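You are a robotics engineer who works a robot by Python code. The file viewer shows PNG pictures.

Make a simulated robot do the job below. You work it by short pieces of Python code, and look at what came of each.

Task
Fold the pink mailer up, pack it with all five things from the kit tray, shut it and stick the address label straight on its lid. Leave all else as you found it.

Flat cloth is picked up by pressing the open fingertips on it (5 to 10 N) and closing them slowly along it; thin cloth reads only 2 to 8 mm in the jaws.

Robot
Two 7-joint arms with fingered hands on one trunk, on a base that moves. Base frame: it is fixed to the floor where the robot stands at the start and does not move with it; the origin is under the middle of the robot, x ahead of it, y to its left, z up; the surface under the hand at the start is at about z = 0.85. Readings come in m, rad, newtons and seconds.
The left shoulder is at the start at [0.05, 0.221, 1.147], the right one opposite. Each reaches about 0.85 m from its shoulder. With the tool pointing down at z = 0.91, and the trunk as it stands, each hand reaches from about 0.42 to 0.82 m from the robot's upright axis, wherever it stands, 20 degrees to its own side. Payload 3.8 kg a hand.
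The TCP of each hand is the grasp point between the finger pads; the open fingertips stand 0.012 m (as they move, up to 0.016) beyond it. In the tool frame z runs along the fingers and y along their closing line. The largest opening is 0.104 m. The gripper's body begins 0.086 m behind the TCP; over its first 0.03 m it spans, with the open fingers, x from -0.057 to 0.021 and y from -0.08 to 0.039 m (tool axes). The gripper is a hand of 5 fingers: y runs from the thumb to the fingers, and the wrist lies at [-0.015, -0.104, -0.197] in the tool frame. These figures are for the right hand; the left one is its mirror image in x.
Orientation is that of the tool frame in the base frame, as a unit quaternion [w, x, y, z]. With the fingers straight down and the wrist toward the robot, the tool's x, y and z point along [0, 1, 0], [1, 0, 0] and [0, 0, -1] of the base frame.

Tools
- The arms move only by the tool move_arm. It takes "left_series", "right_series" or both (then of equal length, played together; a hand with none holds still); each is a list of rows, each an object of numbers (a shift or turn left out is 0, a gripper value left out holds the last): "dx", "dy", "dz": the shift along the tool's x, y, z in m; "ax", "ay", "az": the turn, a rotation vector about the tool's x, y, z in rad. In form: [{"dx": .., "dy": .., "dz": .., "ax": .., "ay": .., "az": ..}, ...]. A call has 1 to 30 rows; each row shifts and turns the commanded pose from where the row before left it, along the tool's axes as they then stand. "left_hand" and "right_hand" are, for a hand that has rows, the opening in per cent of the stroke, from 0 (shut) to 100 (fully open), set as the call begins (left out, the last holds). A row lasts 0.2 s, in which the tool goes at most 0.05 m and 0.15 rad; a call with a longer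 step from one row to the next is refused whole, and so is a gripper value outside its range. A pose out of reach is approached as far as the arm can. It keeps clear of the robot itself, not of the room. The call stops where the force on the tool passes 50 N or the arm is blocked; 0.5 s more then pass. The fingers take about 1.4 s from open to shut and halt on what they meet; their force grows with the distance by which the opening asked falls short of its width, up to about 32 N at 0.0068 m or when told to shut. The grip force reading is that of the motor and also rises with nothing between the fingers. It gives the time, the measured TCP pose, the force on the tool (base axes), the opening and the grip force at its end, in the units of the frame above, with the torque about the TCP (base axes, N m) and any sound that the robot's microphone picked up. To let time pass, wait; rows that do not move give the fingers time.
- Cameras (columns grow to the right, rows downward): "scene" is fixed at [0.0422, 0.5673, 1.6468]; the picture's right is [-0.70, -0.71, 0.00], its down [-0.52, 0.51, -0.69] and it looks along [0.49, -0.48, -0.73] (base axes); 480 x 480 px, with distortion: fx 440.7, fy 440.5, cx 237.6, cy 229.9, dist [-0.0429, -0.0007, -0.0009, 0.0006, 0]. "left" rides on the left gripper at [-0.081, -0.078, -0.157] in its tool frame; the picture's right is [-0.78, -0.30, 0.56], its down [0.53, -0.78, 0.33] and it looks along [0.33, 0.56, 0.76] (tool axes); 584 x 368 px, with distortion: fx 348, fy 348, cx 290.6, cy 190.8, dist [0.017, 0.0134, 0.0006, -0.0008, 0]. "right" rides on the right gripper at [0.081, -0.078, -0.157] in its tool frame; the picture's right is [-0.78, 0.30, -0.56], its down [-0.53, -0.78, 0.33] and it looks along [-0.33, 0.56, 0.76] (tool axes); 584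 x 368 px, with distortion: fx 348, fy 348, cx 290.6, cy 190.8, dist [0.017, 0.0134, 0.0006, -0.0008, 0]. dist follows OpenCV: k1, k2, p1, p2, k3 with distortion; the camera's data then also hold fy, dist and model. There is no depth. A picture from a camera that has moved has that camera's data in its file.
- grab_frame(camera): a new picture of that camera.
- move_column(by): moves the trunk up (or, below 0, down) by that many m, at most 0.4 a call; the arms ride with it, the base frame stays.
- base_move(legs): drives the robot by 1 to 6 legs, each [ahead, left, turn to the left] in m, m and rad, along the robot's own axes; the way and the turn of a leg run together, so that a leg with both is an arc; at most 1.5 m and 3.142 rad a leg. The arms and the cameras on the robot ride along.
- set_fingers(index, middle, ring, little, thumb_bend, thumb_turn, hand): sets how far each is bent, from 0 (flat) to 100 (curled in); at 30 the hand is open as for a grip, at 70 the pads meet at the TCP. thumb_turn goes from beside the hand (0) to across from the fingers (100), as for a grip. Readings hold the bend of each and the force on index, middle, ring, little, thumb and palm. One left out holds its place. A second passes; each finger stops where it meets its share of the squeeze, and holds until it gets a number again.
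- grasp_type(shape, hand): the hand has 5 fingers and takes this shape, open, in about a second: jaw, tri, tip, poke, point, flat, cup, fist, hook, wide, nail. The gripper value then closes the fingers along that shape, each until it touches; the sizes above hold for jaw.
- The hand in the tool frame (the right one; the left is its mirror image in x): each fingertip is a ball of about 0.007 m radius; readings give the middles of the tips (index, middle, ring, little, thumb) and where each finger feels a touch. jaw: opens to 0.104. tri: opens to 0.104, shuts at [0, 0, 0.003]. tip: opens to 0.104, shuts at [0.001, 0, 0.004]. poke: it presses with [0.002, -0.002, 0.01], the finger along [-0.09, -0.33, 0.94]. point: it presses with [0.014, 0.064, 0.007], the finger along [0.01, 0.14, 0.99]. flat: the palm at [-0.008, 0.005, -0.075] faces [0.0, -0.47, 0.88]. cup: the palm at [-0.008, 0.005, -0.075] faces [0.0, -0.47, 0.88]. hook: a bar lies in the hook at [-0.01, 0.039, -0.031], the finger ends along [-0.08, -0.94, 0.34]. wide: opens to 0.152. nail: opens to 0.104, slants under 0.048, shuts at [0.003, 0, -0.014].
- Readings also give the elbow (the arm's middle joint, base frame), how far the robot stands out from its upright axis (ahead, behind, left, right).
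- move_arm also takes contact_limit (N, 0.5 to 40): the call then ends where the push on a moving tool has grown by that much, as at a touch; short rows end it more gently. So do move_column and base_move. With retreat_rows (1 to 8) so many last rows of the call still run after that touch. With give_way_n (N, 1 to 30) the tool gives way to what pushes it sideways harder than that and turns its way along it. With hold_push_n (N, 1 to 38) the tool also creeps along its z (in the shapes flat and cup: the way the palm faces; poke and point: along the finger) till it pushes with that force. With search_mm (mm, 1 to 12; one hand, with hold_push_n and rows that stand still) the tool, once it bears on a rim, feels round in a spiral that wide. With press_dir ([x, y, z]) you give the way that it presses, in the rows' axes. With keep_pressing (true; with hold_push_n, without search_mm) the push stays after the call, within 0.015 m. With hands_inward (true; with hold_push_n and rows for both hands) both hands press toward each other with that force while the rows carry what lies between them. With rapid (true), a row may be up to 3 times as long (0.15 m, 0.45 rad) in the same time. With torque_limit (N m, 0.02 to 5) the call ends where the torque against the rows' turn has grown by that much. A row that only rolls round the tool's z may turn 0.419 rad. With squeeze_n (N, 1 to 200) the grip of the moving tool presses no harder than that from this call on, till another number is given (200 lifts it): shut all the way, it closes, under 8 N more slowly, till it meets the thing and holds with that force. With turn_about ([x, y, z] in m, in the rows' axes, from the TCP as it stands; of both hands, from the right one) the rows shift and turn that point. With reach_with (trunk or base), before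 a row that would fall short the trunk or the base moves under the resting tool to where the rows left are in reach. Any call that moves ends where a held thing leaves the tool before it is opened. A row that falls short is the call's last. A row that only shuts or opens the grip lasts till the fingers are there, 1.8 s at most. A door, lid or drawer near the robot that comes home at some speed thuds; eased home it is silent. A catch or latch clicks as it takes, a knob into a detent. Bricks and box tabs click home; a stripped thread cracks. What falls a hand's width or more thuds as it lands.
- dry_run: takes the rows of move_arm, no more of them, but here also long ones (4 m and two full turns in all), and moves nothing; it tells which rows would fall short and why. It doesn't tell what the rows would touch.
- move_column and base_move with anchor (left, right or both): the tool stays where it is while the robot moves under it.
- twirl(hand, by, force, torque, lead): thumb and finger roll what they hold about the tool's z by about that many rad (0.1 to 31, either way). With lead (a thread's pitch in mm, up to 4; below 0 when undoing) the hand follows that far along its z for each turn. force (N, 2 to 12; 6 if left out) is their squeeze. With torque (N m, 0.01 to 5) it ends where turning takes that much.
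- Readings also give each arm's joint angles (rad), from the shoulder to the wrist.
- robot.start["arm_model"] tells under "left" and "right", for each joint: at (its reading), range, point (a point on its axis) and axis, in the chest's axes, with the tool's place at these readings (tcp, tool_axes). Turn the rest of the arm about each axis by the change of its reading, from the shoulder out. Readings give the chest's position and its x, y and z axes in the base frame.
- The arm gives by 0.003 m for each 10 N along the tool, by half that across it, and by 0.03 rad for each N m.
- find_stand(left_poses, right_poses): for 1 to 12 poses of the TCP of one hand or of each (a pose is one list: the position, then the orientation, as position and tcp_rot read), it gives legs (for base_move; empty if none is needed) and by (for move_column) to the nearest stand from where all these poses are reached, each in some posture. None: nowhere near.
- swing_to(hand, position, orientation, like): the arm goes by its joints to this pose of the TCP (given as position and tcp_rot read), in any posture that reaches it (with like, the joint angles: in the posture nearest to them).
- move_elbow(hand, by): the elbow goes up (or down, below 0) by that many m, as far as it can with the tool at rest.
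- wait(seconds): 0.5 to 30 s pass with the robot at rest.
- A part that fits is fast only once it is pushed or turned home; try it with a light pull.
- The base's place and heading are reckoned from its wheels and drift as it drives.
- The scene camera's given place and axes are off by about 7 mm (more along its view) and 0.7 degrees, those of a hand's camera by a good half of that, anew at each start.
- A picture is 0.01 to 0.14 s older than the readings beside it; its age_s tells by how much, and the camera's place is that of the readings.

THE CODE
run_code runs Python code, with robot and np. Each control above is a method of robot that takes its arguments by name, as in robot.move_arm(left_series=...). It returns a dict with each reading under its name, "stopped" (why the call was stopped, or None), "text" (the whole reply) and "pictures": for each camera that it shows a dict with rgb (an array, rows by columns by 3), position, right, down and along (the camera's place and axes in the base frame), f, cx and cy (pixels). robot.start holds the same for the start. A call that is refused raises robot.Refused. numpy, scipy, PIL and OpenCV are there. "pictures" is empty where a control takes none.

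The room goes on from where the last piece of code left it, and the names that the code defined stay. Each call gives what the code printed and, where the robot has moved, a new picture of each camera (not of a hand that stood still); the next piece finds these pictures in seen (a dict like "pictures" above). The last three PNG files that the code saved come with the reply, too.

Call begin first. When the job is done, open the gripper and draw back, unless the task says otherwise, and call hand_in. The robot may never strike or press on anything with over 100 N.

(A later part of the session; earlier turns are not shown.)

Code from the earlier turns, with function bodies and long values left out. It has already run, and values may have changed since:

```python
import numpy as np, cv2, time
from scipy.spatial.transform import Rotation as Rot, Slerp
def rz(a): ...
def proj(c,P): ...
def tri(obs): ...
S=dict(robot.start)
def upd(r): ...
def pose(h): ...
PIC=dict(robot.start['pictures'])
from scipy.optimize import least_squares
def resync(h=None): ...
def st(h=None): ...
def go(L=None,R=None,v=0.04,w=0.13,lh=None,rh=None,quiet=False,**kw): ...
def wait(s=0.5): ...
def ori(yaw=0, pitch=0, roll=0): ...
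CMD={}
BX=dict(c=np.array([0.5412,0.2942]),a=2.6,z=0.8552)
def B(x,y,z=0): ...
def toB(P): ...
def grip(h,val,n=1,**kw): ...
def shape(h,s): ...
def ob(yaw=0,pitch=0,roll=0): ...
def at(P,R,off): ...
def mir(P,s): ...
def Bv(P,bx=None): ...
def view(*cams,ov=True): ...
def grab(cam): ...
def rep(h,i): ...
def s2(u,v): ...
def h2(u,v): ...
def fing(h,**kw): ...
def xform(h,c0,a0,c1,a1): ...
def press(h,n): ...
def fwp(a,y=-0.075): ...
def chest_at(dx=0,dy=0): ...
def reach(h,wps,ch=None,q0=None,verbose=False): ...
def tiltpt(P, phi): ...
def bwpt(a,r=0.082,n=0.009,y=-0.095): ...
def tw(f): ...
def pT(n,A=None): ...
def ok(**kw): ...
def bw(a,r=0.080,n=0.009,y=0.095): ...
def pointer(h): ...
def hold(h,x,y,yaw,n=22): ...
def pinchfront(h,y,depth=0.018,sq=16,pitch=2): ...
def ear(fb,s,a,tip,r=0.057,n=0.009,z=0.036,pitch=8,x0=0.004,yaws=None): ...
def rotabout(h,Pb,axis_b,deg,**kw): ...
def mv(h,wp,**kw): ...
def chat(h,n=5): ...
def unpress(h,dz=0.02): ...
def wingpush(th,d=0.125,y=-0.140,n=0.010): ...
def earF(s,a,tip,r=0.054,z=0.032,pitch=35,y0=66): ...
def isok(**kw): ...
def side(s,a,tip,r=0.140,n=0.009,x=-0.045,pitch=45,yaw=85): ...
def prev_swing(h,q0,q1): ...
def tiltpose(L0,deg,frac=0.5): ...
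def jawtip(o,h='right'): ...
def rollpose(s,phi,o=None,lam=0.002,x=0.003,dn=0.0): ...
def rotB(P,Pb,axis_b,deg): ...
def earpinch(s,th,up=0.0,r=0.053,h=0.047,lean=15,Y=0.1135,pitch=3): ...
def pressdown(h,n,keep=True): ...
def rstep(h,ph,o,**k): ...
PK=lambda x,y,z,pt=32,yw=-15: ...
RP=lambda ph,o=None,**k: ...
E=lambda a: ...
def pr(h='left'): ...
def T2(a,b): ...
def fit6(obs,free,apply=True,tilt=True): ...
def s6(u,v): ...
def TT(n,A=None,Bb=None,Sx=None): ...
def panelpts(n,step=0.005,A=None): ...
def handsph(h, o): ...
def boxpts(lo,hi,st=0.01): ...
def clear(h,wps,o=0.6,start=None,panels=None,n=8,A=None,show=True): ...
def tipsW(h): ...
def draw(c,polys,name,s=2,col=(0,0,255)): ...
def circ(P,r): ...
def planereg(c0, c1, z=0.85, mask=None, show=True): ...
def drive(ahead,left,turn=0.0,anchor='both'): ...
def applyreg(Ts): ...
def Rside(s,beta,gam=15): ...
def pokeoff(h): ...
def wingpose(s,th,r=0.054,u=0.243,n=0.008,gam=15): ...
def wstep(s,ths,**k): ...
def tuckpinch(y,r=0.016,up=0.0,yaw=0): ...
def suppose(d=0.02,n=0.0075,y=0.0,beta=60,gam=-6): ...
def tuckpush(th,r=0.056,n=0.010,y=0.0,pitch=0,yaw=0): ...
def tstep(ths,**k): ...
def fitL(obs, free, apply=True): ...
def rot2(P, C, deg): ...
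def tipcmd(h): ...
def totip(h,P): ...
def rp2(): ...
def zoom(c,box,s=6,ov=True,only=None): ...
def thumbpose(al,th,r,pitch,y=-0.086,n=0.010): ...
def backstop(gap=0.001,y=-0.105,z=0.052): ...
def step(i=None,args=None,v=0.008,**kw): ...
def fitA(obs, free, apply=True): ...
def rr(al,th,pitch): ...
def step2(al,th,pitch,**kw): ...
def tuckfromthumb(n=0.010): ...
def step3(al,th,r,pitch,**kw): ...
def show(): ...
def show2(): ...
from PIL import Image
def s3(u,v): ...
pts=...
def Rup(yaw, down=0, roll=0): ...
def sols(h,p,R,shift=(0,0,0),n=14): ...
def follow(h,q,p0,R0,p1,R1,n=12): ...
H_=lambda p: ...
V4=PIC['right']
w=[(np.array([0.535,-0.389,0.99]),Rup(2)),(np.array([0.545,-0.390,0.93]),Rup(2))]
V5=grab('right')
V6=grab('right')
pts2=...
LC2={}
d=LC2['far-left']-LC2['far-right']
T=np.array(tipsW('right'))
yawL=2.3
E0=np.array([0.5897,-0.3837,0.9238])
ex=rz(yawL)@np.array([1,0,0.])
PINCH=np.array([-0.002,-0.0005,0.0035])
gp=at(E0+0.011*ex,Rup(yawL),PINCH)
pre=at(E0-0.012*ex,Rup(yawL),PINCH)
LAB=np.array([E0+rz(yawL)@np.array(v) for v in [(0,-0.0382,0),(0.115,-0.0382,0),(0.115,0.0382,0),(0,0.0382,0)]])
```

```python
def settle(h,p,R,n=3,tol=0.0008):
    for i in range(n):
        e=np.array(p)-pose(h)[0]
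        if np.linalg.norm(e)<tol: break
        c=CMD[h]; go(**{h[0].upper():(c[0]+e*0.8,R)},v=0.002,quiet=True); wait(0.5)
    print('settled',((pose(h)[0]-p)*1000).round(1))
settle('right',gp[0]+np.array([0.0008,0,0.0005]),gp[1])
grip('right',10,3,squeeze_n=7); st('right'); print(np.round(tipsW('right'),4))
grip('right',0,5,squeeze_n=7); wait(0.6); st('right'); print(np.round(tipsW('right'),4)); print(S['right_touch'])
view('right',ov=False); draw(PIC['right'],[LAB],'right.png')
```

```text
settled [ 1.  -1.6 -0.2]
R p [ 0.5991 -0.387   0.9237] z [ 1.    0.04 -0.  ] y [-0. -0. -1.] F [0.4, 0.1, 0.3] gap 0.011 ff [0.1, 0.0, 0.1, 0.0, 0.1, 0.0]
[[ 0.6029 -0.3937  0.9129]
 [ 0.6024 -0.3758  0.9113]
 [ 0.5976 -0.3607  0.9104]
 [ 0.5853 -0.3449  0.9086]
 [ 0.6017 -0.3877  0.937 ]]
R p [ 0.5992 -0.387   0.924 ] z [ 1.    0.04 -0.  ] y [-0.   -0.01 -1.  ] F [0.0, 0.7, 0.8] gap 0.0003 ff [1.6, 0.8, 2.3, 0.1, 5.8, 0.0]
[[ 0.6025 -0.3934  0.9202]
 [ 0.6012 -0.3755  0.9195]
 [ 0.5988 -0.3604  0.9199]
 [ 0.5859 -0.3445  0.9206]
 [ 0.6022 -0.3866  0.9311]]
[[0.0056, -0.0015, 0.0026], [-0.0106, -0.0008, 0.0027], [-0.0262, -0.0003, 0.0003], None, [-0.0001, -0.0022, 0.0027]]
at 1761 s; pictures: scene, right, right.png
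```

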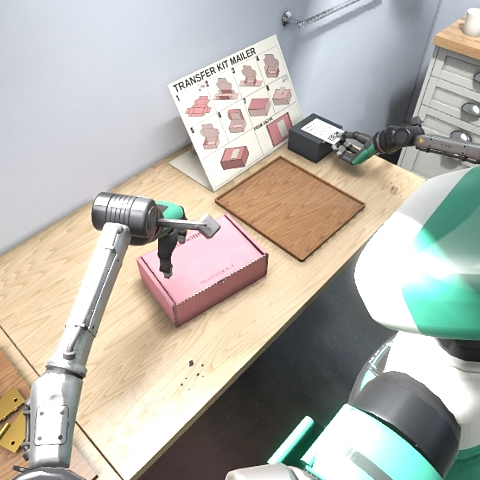

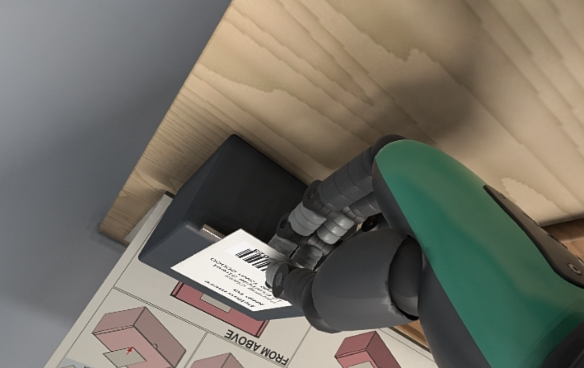

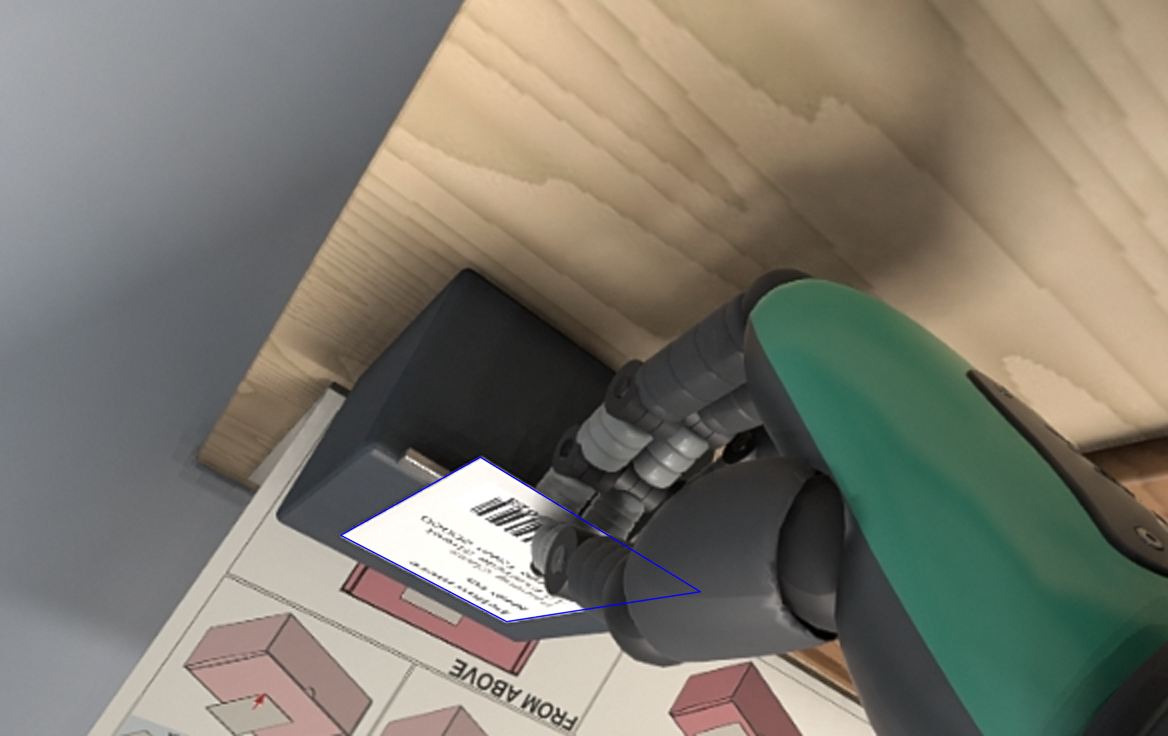

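```python
def labcheck(name='right.png'):
    c=grab('right'); PIC['right']=c
    p,R=pose('right'); draw(c,[p+LABT@R.T],name); return c
p_,R_=pose('right'); LABT=(LAB-p_)@R_
print(LABT.round(4))
for i in range(3):
    c=CMD['right']; go(R=(c[0]+np.array([-0.0015,0,0.002]),c[1]),v=0.001,quiet=True); wait(0.5)
    print(S['stopped'],S['right_mean force'],np.round(S['right_finger forces'],1),S['right_moment'],np.round(pose('right')[0],4))
labcheck()
```

```text
[[ 0.0345  0.0004 -0.0094]
 [ 0.0345  0.0002  0.1056]
 [-0.0419 -0.0003  0.1056]
 [-0.0419 -0.     -0.0094]]
None [-0.31, -0.11, 0.75] [2.8 0.9 0.8 0.  5.  0.1] [-0.01, 0.01, 0.0] [ 0.5978 -0.387   0.9255]
None [-0.32, 0.03, -0.02] [3.5 0.8 0.7 0.  5.  0. ] [-0.02, -0.03, -0.01] [ 0.5953 -0.3872  0.9277]
None [-0.29, -0.01, 0.02] [3.8 1.2 0.6 0.  5.5 0. ] [0.0, 0.03, 0.0] [ 0.5941 -0.3884  0.9311]
at 1765 s; pictures: scene, right, right.png
```

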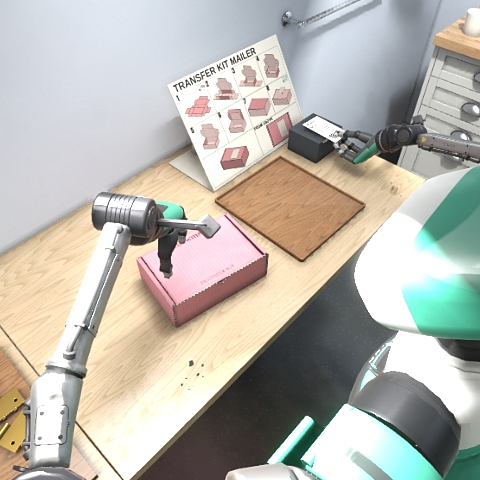

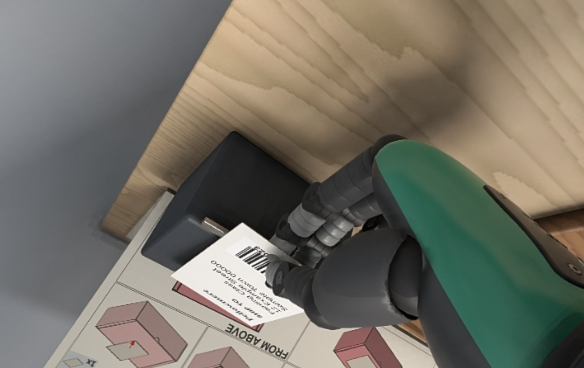

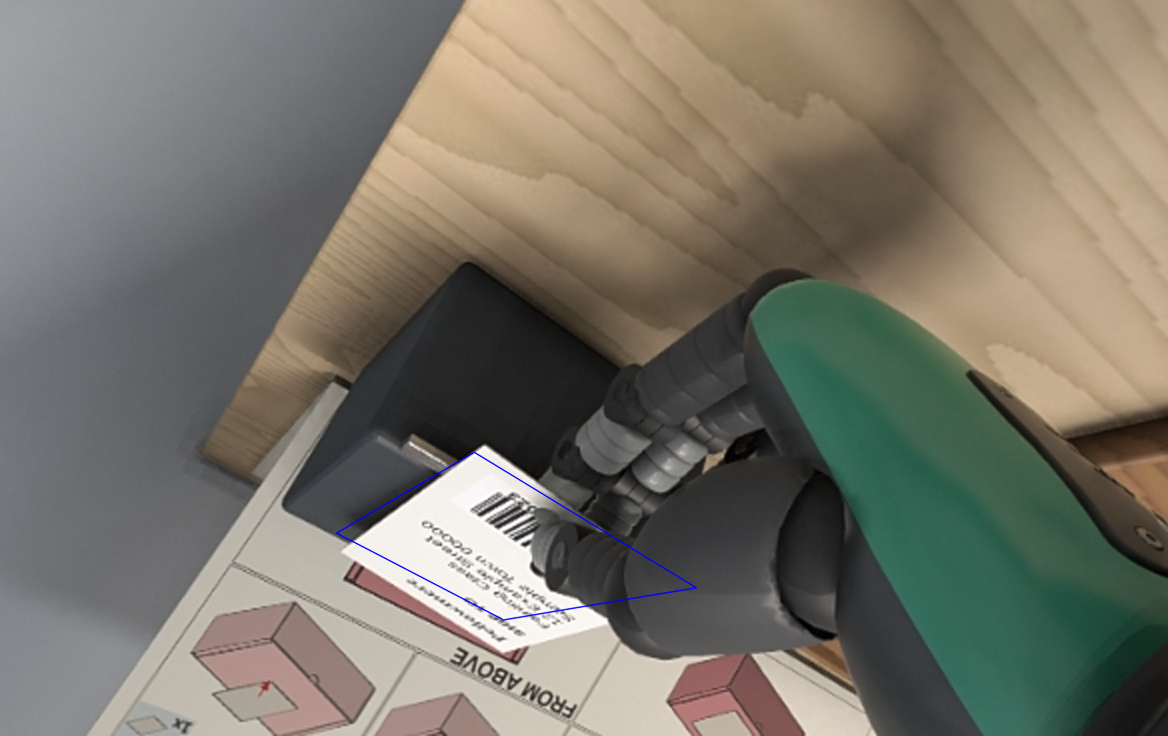

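```python
c=CMD['right']
go(R=[(c[0]+np.array([-0.01,0,0.03]),c[1]),(np.array([0.53,-0.36,1.02]),c[1])],v=0.012); wait(0.6)
print(np.round(S['right_finger forces'],1),S['right_touch']); print(S['right_joint angles'],S['right_elbow'])
labcheck()
```

```text
err [ 0.6 -0.1 -0.5] 0.3 deg | R p [ 0.5306 -0.3601  1.0195] z [1.   0.04 0.  ] y [ 0.  0. -1.] F [-0.2, -0.9, -0.7] gap 0.0002 ff [4.2, 1.0, 0.6, 0.0, 5.7, 0.1]
[4.1 1.  0.6 0.  5.6 0. ] [[0.0056, 0.0, 0.0037], [-0.0105, -0.0026, 0.0033], [-0.027, -0.0037, 0.0015], None, [-0.0001, -0.0009, 0.0029]]
[1.452, 1.864, -1.412, 1.808, -1.419, 0.532, -0.122] [0.0088, -0.3149, 1.1635]
at 1768 s; pictures: scene, right, right.png
```

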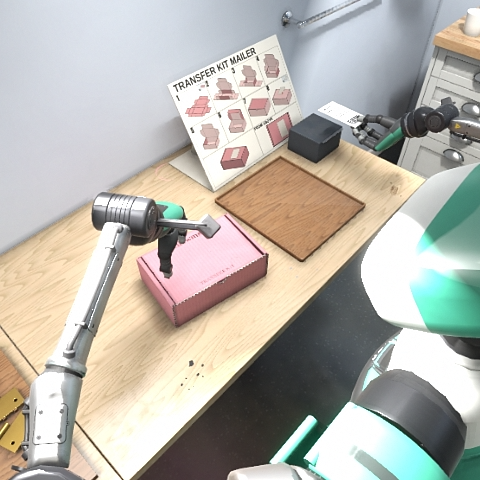

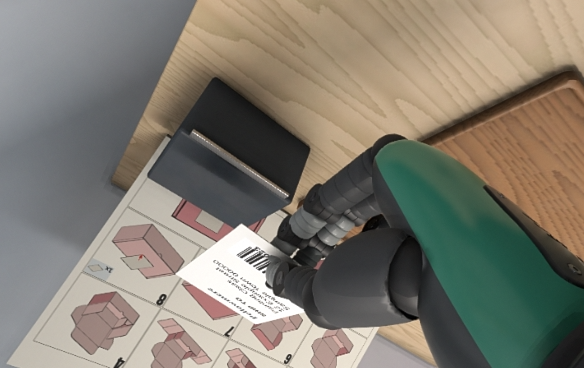

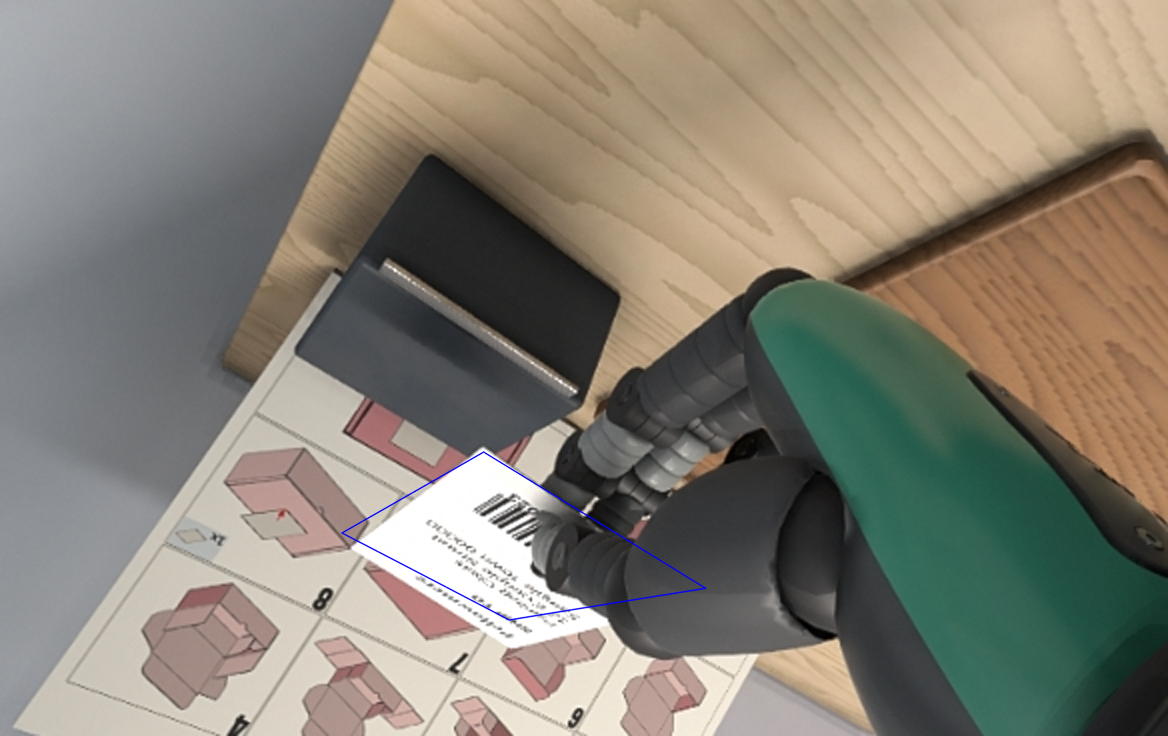

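```python
Pb=B(-0.050,-0.017,0.108)
for dx,dy in ((-0.06,0.12),(-0.10,0.12),(-0.10,0.2),(-0.14,0.2),(-0.10,0.28)):
    o=[a for a in sols('right',Pb,Rup(-9,19),(dx,dy,0),n=24) if a[1][5]>0 and a[1][4]<0]
    print(dx,dy); [print('  ',a) for a in o[:3]]
lk=(np.array([0.42,0.42,1.12]),ori(60,20))
print(isok(L=[lk])); go(L=lk,v=0.04); view('left',ov=False)
```

```text
-0.06 0.12
   (0.46, array([ 2.01,  0.76, -1.93,  2.06, -2.06,  1.3 ,  1.59]), array([ 0.22, -0.08,  1.2 ]))
   (0.44, array([ 1.52,  0.79, -1.41,  2.06, -2.27,  1.56,  1.41]), array([ 0.22, -0.09,  1.1 ]))
   (0.27, array([ 1.17,  0.7 , -1.04,  2.06, -2.46,  1.74,  1.24]), array([ 0.21, -0.07,  1.03]))
-0.1 0.12
   (0.23, array([ 1.03,  0.53, -0.82,  1.9 , -2.63,  1.77,  1.01]), array([ 0.17, -0.03,  0.99]))
   (0.12, array([ 0.94,  0.44, -0.7 ,  1.9 , -2.74,  1.82,  0.92]), array([ 0.17, -0.01,  0.96]))
   (0.08, array([ 2.46,  0.4 , -2.49,  1.9 , -1.74,  0.82,  1.67]), array([0.18, 0.  , 1.31]))
-0.1 0.2
   (0.54, array([ 2.  ,  0.94, -1.94,  1.97, -2.06,  1.19,  1.34]), array([ 0.15, -0.04,  1.18]))
   (0.54, array([ 1.67,  0.98, -1.56,  1.97, -2.17,  1.34,  1.25]), array([ 0.15, -0.05,  1.13]))
   (0.5, array([ 1.28,  0.92, -1.11,  1.97, -2.31,  1.51,  1.12]), array([ 0.14, -0.04,  1.07]))
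-0.14 0.2
   (0.03, array([ 0.82,  0.4 , -0.4 ,  1.8 , -2.83,  1.76,  0.59]), array([0.11, 0.08, 0.94]))
-0.1 0.28
   (0.54, array([ 1.23,  1.14, -1.06,  1.97, -2.22,  1.36,  0.98]), array([0.1 , 0.  , 1.08]))
   (0.54, array([ 1.06,  1.08, -0.85,  1.97, -2.27,  1.43,  0.92]), array([0.1 , 0.01, 1.06]))
   (0.54, array([ 1.69,  1.18, -1.59,  1.97, -2.11,  1.22,  1.08]), array([ 0.1 , -0.  ,  1.14]))
ok
 err [-1.5 -0.3 -0.5] 0.3 deg | L p [0.4185 0.4197 1.1195] z [ 0.17  0.3  -0.94] y [0.47 0.82 0.34] F [-0.2, -0.4, -0.6] gap 0.0643 ff [0.0, 0.0, 0.0, 0.0, 0.0, 0.0]
at 1772 s; pictures: scene, right, left, left.png
```

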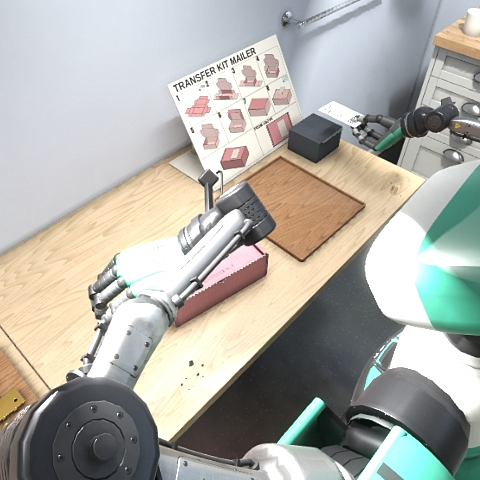

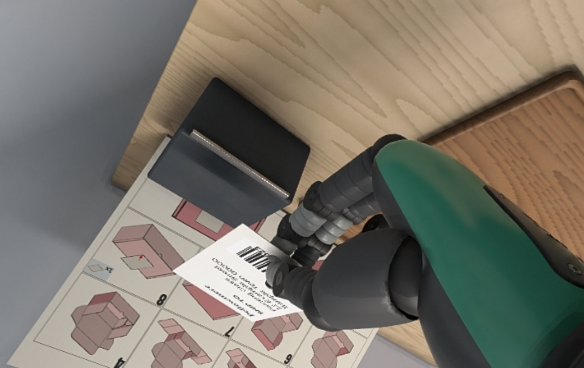

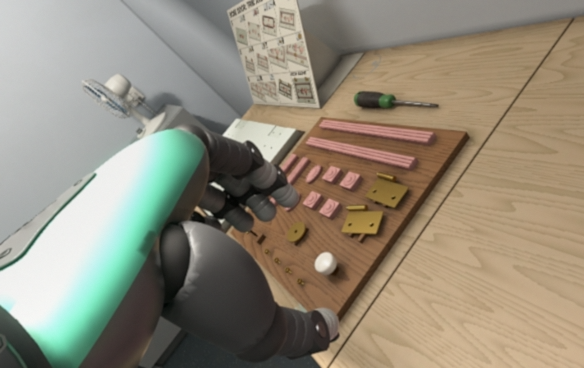

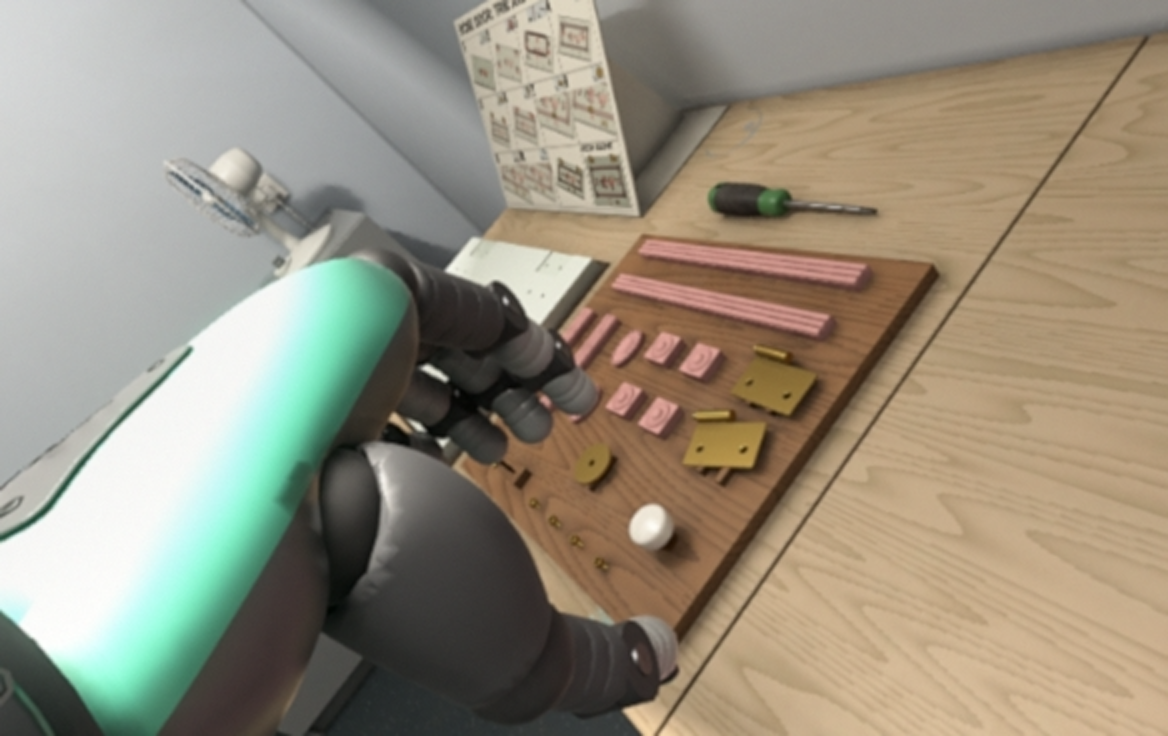

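```python
vp=(B(-0.03,0.14,0.22),ob(-60,0))
print(isok(L=[vp])); go(L=vp,v=0.04); shape('left','poke')
Ts=drive(-0.065,0.20,0.0,anchor='left')
st(); print(S['right_joint angles'],S['left_joint angles'])
view('scene','left','right')
```

```text
ok
 err [-2.8  0.6 -0.7] 0.4 deg | L p [0.5312 0.3321 1.0732] z [-0.01 -0.01 -1.  ] y [ 0.38 -0.93  0.  ] F [-0.5, 0.3, -0.1] gap 0.0643 ff [0.0, 0.1, 0.0, 0.0, 0.0, 0.0]
None [-0.0708, 0.3862, 0.021]
n 788 centre [0.5125 0.1486] shift mm,deg [ 3.41 -2.12 -0.16] med 0.27
n 10 centre [ 0.5448 -0.2666] shift mm,deg [ 0.57 -0.97 -0.42] med 0.7
L p [0.5343 0.3267 1.0731] z [-0.  0. -1.] y [ 0.38 -0.93 -0.  ] F [-0.7, -0.2, -1.2] gap 0.0 ff [0.1, 0.0, 0.0, 0.0, 0.0, 0.0]
R p [ 0.4612 -0.1667  1.0187] z [1.   0.03 0.  ] y [ 0.  0. -1.] F [0.9, 0.5, -0.3] gap 0.0002 ff [3.9, 0.7, 0.8, 0.0, 5.3, 0.0]
[1.44, 1.855, -1.426, 1.799, -1.422, 0.515, -0.124] [2.051, 0.138, -1.789, 0.927, 2.239, -1.066, -0.51]
at 1784 s; pictures: scene, right, left, scene.png, left.png, right.png
```

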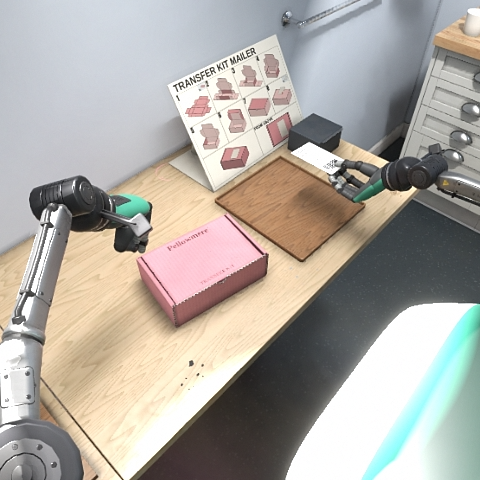

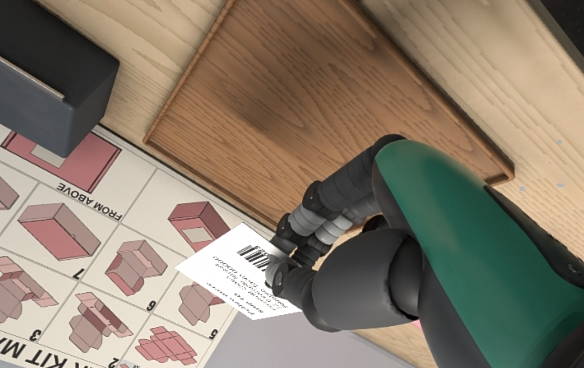

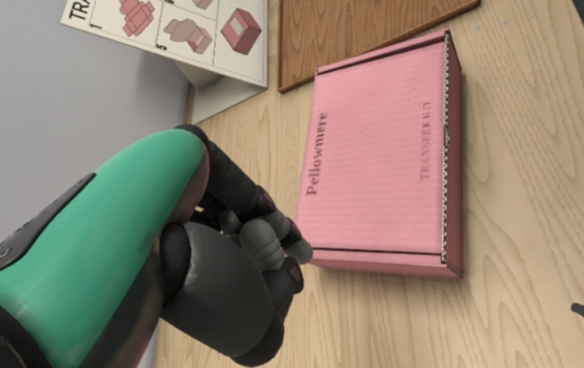

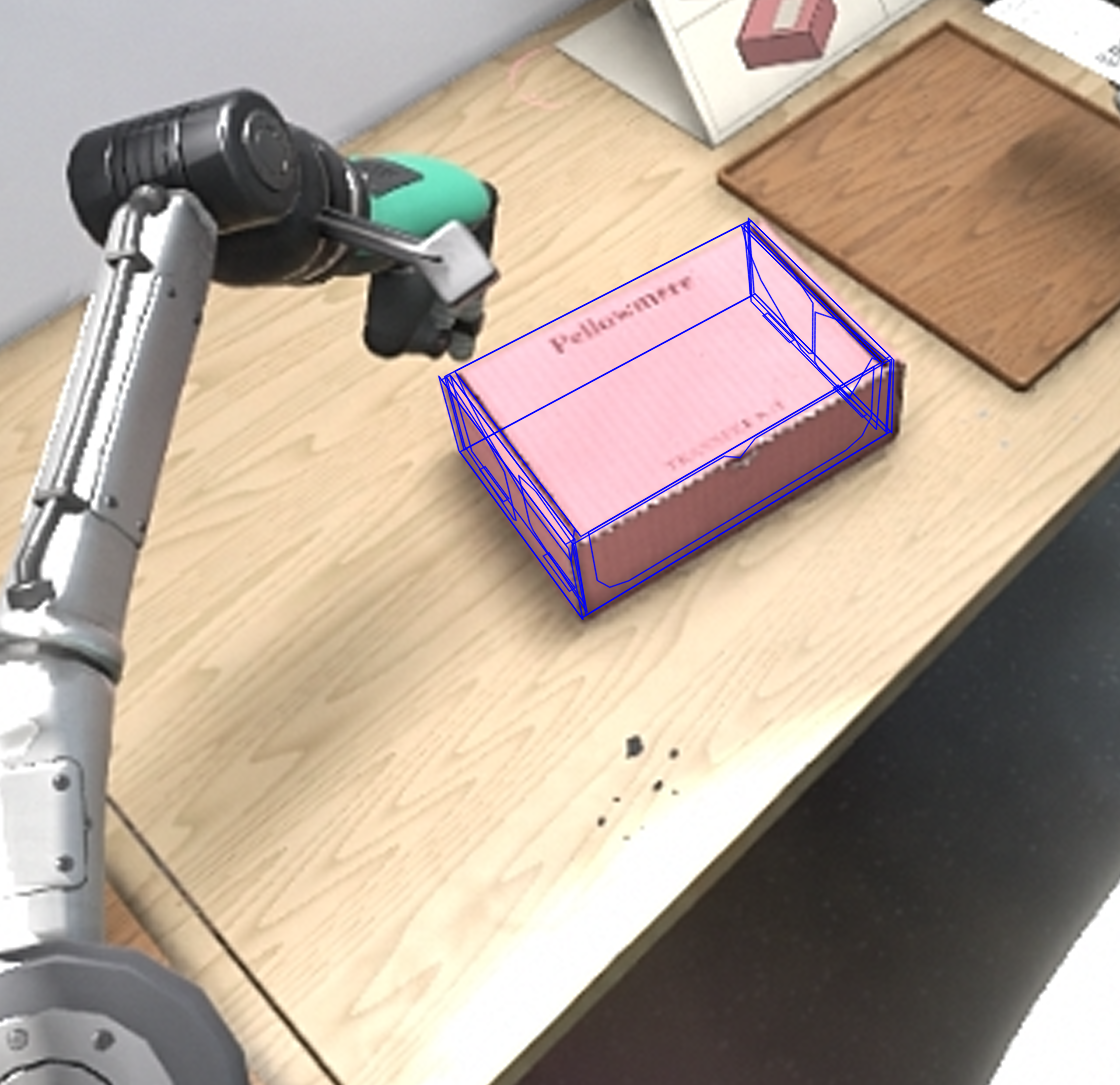

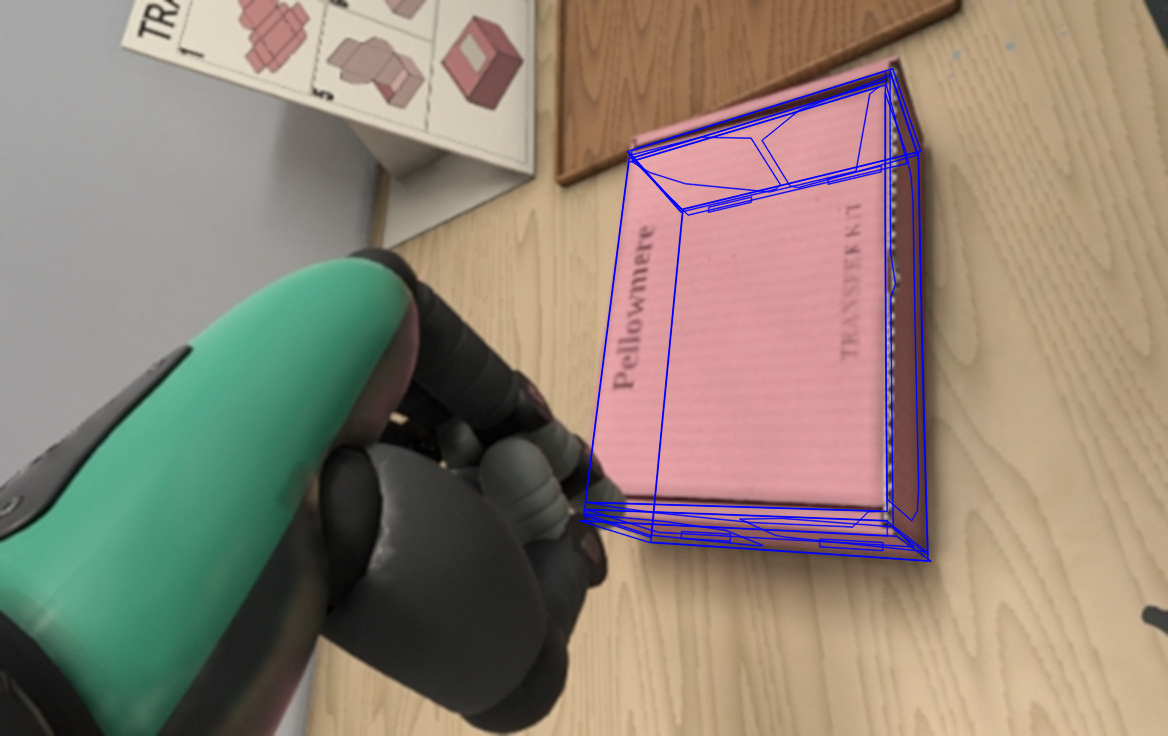

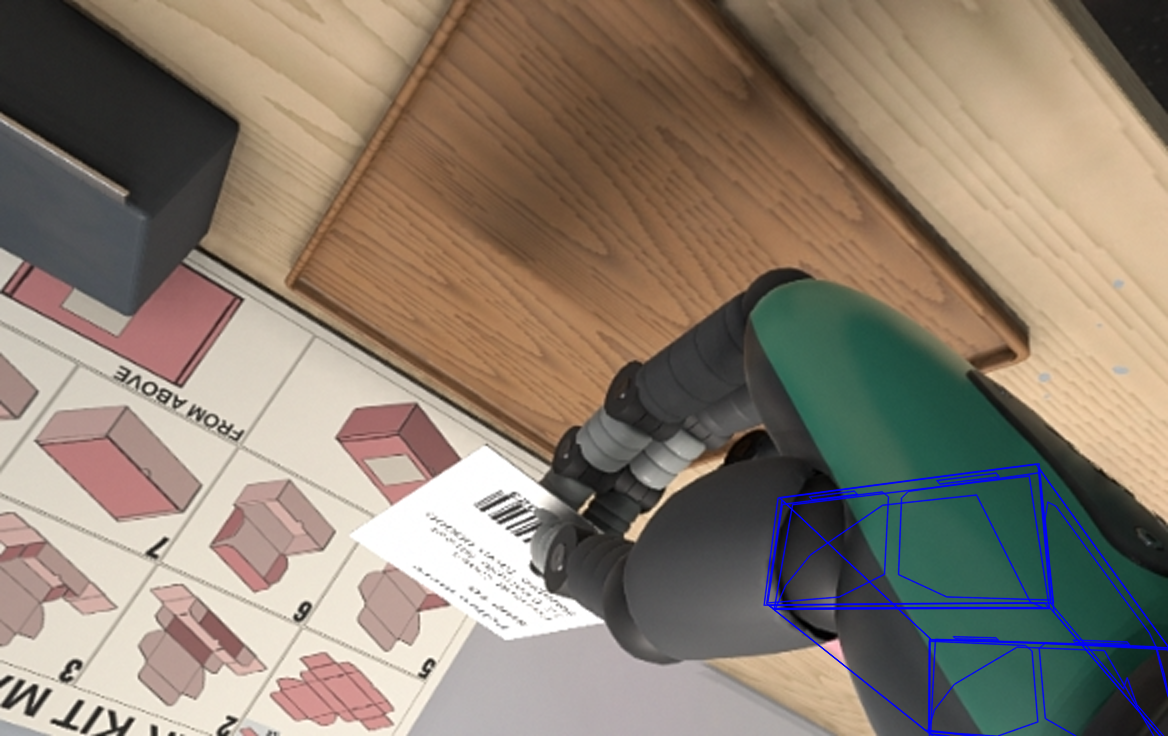

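```python
applyreg(Ts[:1])
def orthoL(c,z=0.0745,xr=(-0.13,0.10),yr=(-0.14,0.14),res=0.00025,grid=True):
    xs=np.arange(xr[1],xr[0],-res); ys=np.arange(yr[1],yr[0],-res)
    X,Y=np.meshgrid(xs,ys,indexing='ij'); P=Bv(np.c_[X.ravel(),Y.ravel(),np.full(X.size,z)])
    uv=proj(c,P).reshape(len(xs),len(ys),2).astype(np.float32)
    im=cv2.remap(c['rgb'],uv[...,0],uv[...,1],cv2.INTER_CUBIC)
    raw=im.copy()
    if grid:
        px=lambda x,y:(int(round((yr[1]-y)/res)),int(round((xr[1]-x)/res)))
        cv2.rectangle(im,px(0.0775,0.107),px(-0.0735,-0.107),(0,0,255),1)
        cv2.rectangle(im,px(0.0575,-0.017+0.038),px(-0.0575,-0.017-0.038),(0,160,0),1)
    return im,raw,xs,ys
lc=grab('left'); sc=grab('scene')
im,raw,xs,ys=orthoL(lc); Image.fromarray(im).save('a.png')
im2=orthoL(sc)[0]; Image.fromarray(im2).save('b.png')
def darklines(raw,xs,ys,x0=-0.06,x1=0.05):
    g=raw.astype(float).sum(2); out=[]
    for s in (1,-1):
        pts=[]
        for i in np.where((xs>x0)&(xs<x1))[0][::8]:
            j=np.where(np.abs(ys-s*0.108)<0.009)[0]; v=g[i-3:i+4][:,j].mean(0); w=np.clip(np.percentile(v,60)*0.8-v,0,None)
            if w.sum()>0: pts.append((xs[i],(ys[j]*w).sum()/w.sum()))
        pts=np.array(pts); k=np.polyfit(pts[:,0],pts[:,1],1); out.append(k); print('side',s,'y0 %.4f'%k[1],'angle %.2f'%np.degrees(k[0]))
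    return out
k=darklines(raw,xs,ys)
```

```text
{'c': array([0.5477, 0.1865]), 'a': np.float64(-8.15910489352435), 'z': np.float64(0.8538735172763556)}
side 1 y0 0.1069 angle -0.30
side -1 y0 -0.1114 angle -1.77
at 1784 s; pictures: a.png, b.png
```

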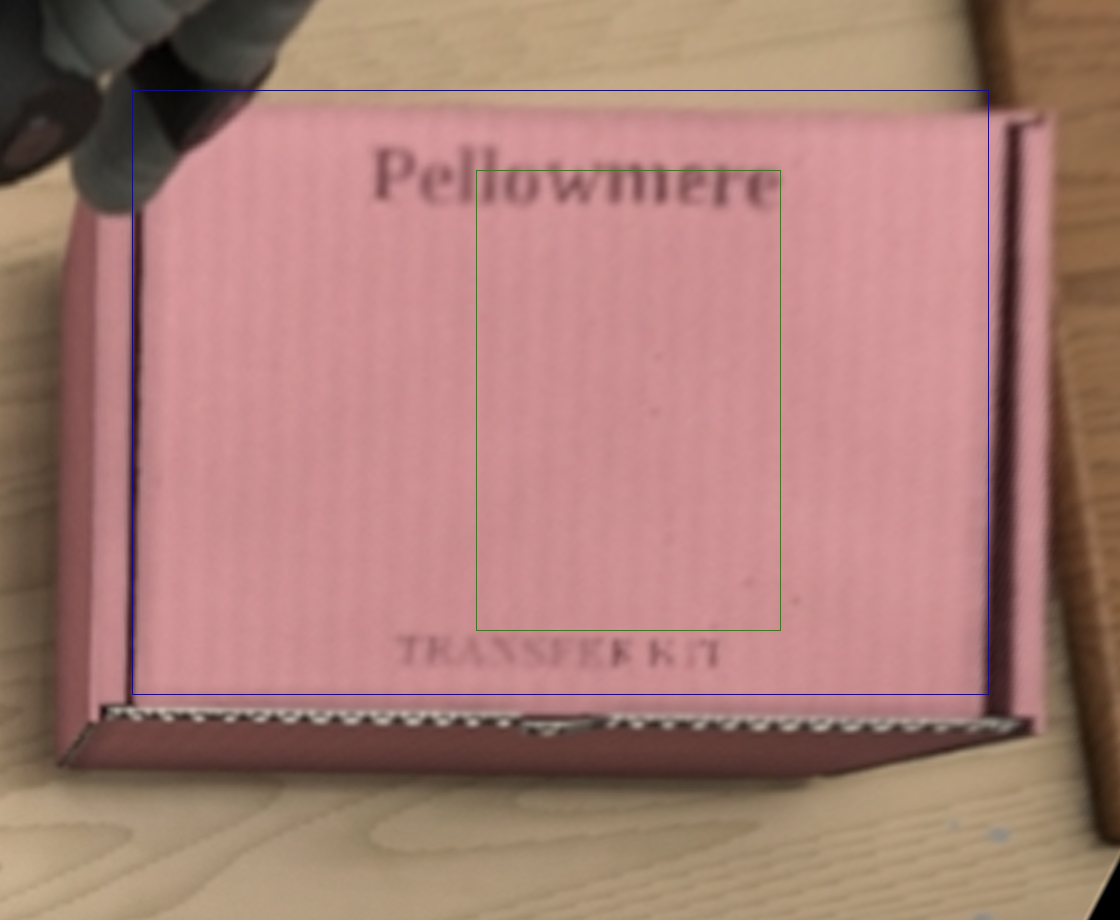

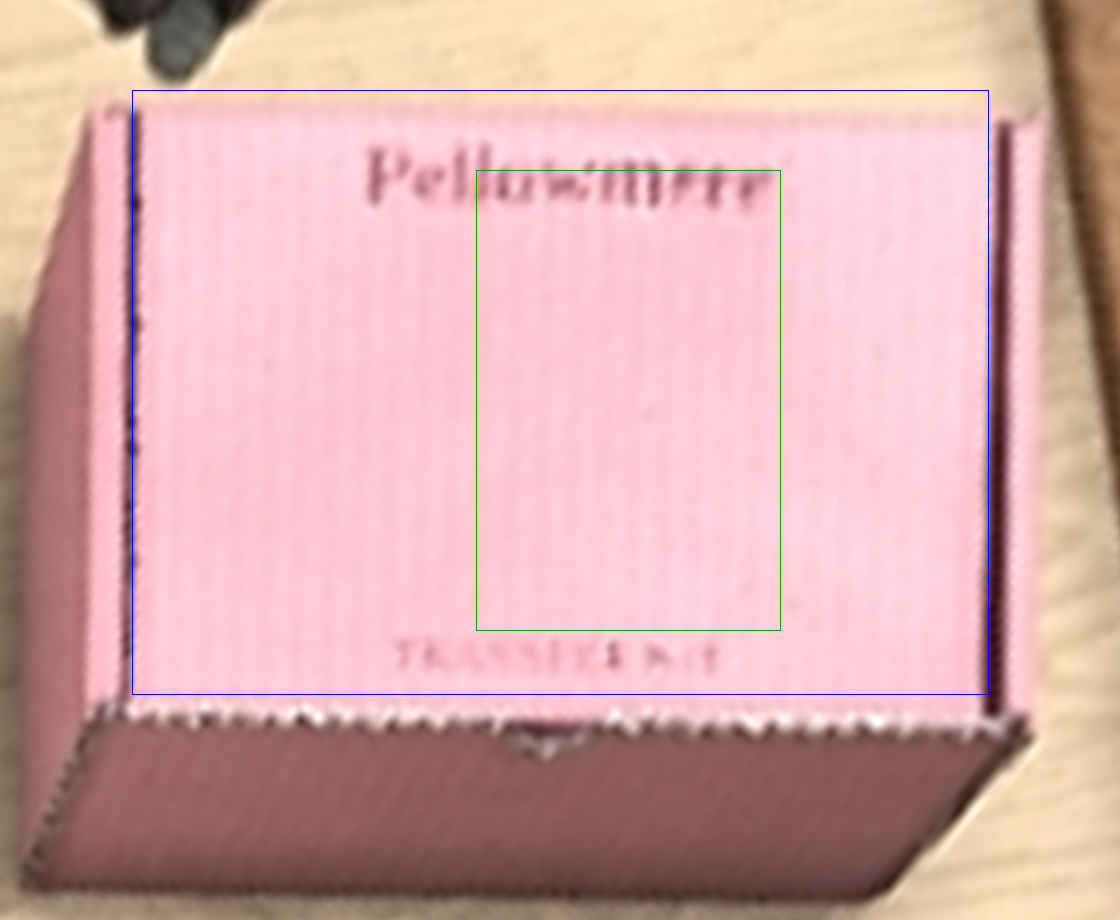

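```python
b0=dict(BX); BX['c']=B(-0.003,-0.002,0)[:2]; BX['a']=BX['a']-0.8
LL,LW=0.115,0.0763
LOC=np.array([(0,-LW/2,0),(LL,-LW/2,0),(LL,LW/2,0),(0,LW/2,0)])   # near-right, far-right, far-left, near-left
Rl0=Rup(0).T@np.eye(3)   # label axes in the tool frame at pick-up
LT=dict(p=LABT[[0,3]].mean(0),R=Rl0)
def labW(LT_=None):
    L_=LT_ or LT; p,R=pose('right'); return p+(L_['p']+LOC@L_['R'].T)@R.T
def fitlab(obs,prior=0.3):
    p,R=pose('right'); pin=np.array([0.0125,-0.0035,0]); P0=LT['p']+LT['R']@pin
    def un(x):
        Rl=LT['R']@Rot.from_rotvec(np.radians(x[3:])).as_matrix(); return dict(p=P0+x[:3]*0.001-Rl@pin,R=Rl)
    def f(x):
        W=labW(un(x)); return np.r_[np.ravel([proj(c,W[i])[0]-np.array(uv) for c,i,uv in obs]),x[:3]*prior,x[3:]*0.02]
    s_=least_squares(f,np.zeros(6)); L_=un(s_.x)
    print('d',s_.x.round(2),'res',np.linalg.norm(s_.fun[:-6].reshape(-1,2),axis=1).round(1),'total rot',np.degrees(Rot.from_matrix(Rl0.T@L_['R']).as_rotvec()).round(1))
    return L_
rc=PIC['right']
LT=fitlab([(rc,0,h2(486,444)),(rc,1,h2(349,536)),(rc,2,h2(506,641))],prior=1.0)
def labpose(tau,dz=0.0,xf=0.0575,y=-0.017,ztop=0.0755,yaw=0,roll=0):
    Rw=rz(BX['a']+yaw)@Rot.from_euler('YX',[tau,roll],degrees=True).as_matrix()
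    pn=B(xf,y,ztop+dz)-Rw@np.array([LL,0,0])
    R=Rw@LT['R'].T; return pn-R@LT['p'],R
hv=labpose(19,0.04); print(toB(hv[0]).round(4))
w=[(np.array([0.46,0.0,1.03]),Rup(-3,10)),hv]
print(isok(R=w)); clear('right',w,0.0)
q,e,m=follow('right',np.array(S['right_joint angles']),*pose('right'),*labpose(19)); print(q.round(2))
```

```text
d [-0.49 -1.01  0.36  6.69 -1.87  1.47] res [0.5 0.2 0.3] total rot [ 6.7 -1.9  1.5]
[-0.043  -0.0212  0.1494]
ok
  leg 0 clear 77 mm ('sR', 'fing', np.float64(1.0))
  leg 1 clear 37 mm ('front', 'fing', np.float64(1.0))
[ 1.44  0.95 -1.32  2.02 -2.26  1.55  1.15]
at 1784 s; pictures: scene
```

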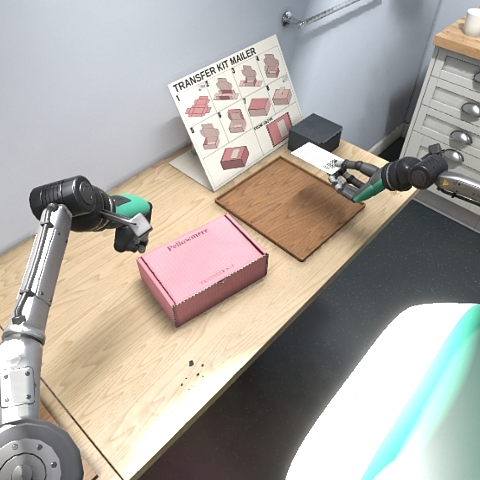

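```python
go(R=w,v=0.025,w=0.08); wait(0.7)
print(np.round(S['right_finger forces'],1),S['right_joint angles'],S['right_elbow'])
def labview():
    for c in ('scene','left','right'): PIC[c]=grab(c)
    W=labW(); tgt=Bv(np.array([(-0.0575,-0.055,0.0745),(0.0575,-0.055,0.0745),(0.0575,0.021,0.0745),(-0.0575,0.021,0.0745)]))
    draw(PIC['left'],[W,tgt],'left.png'); draw(PIC['right'],[W,tgt],'right.png')
    draw(PIC['scene'],[W],'scene.png',s=6); im=Image.open('scene.png').crop((130*6,170*6,330*6,340*6)); im.save('scene.png')
labview()
```

```text
err [ 2.5 -1.7  0.3] 0.2 deg | R p [0.5012 0.169  1.0036] z [ 0.92 -0.18 -0.36] y [-0.37 -0.06 -0.93] F [-0.3, -0.2, -0.8] gap 0.0002 ff [3.8, 0.7, 0.8, 0.1, 5.3, 0.1]
[3.9 0.7 0.8 0.  5.3 0. ] [1.497, 0.942, -1.255, 2.018, -2.187, 1.632, 1.114] [0.1809, -0.0472, 1.117]
at 1788 s; pictures: scene, right, left.png, right.png, scene.png
```

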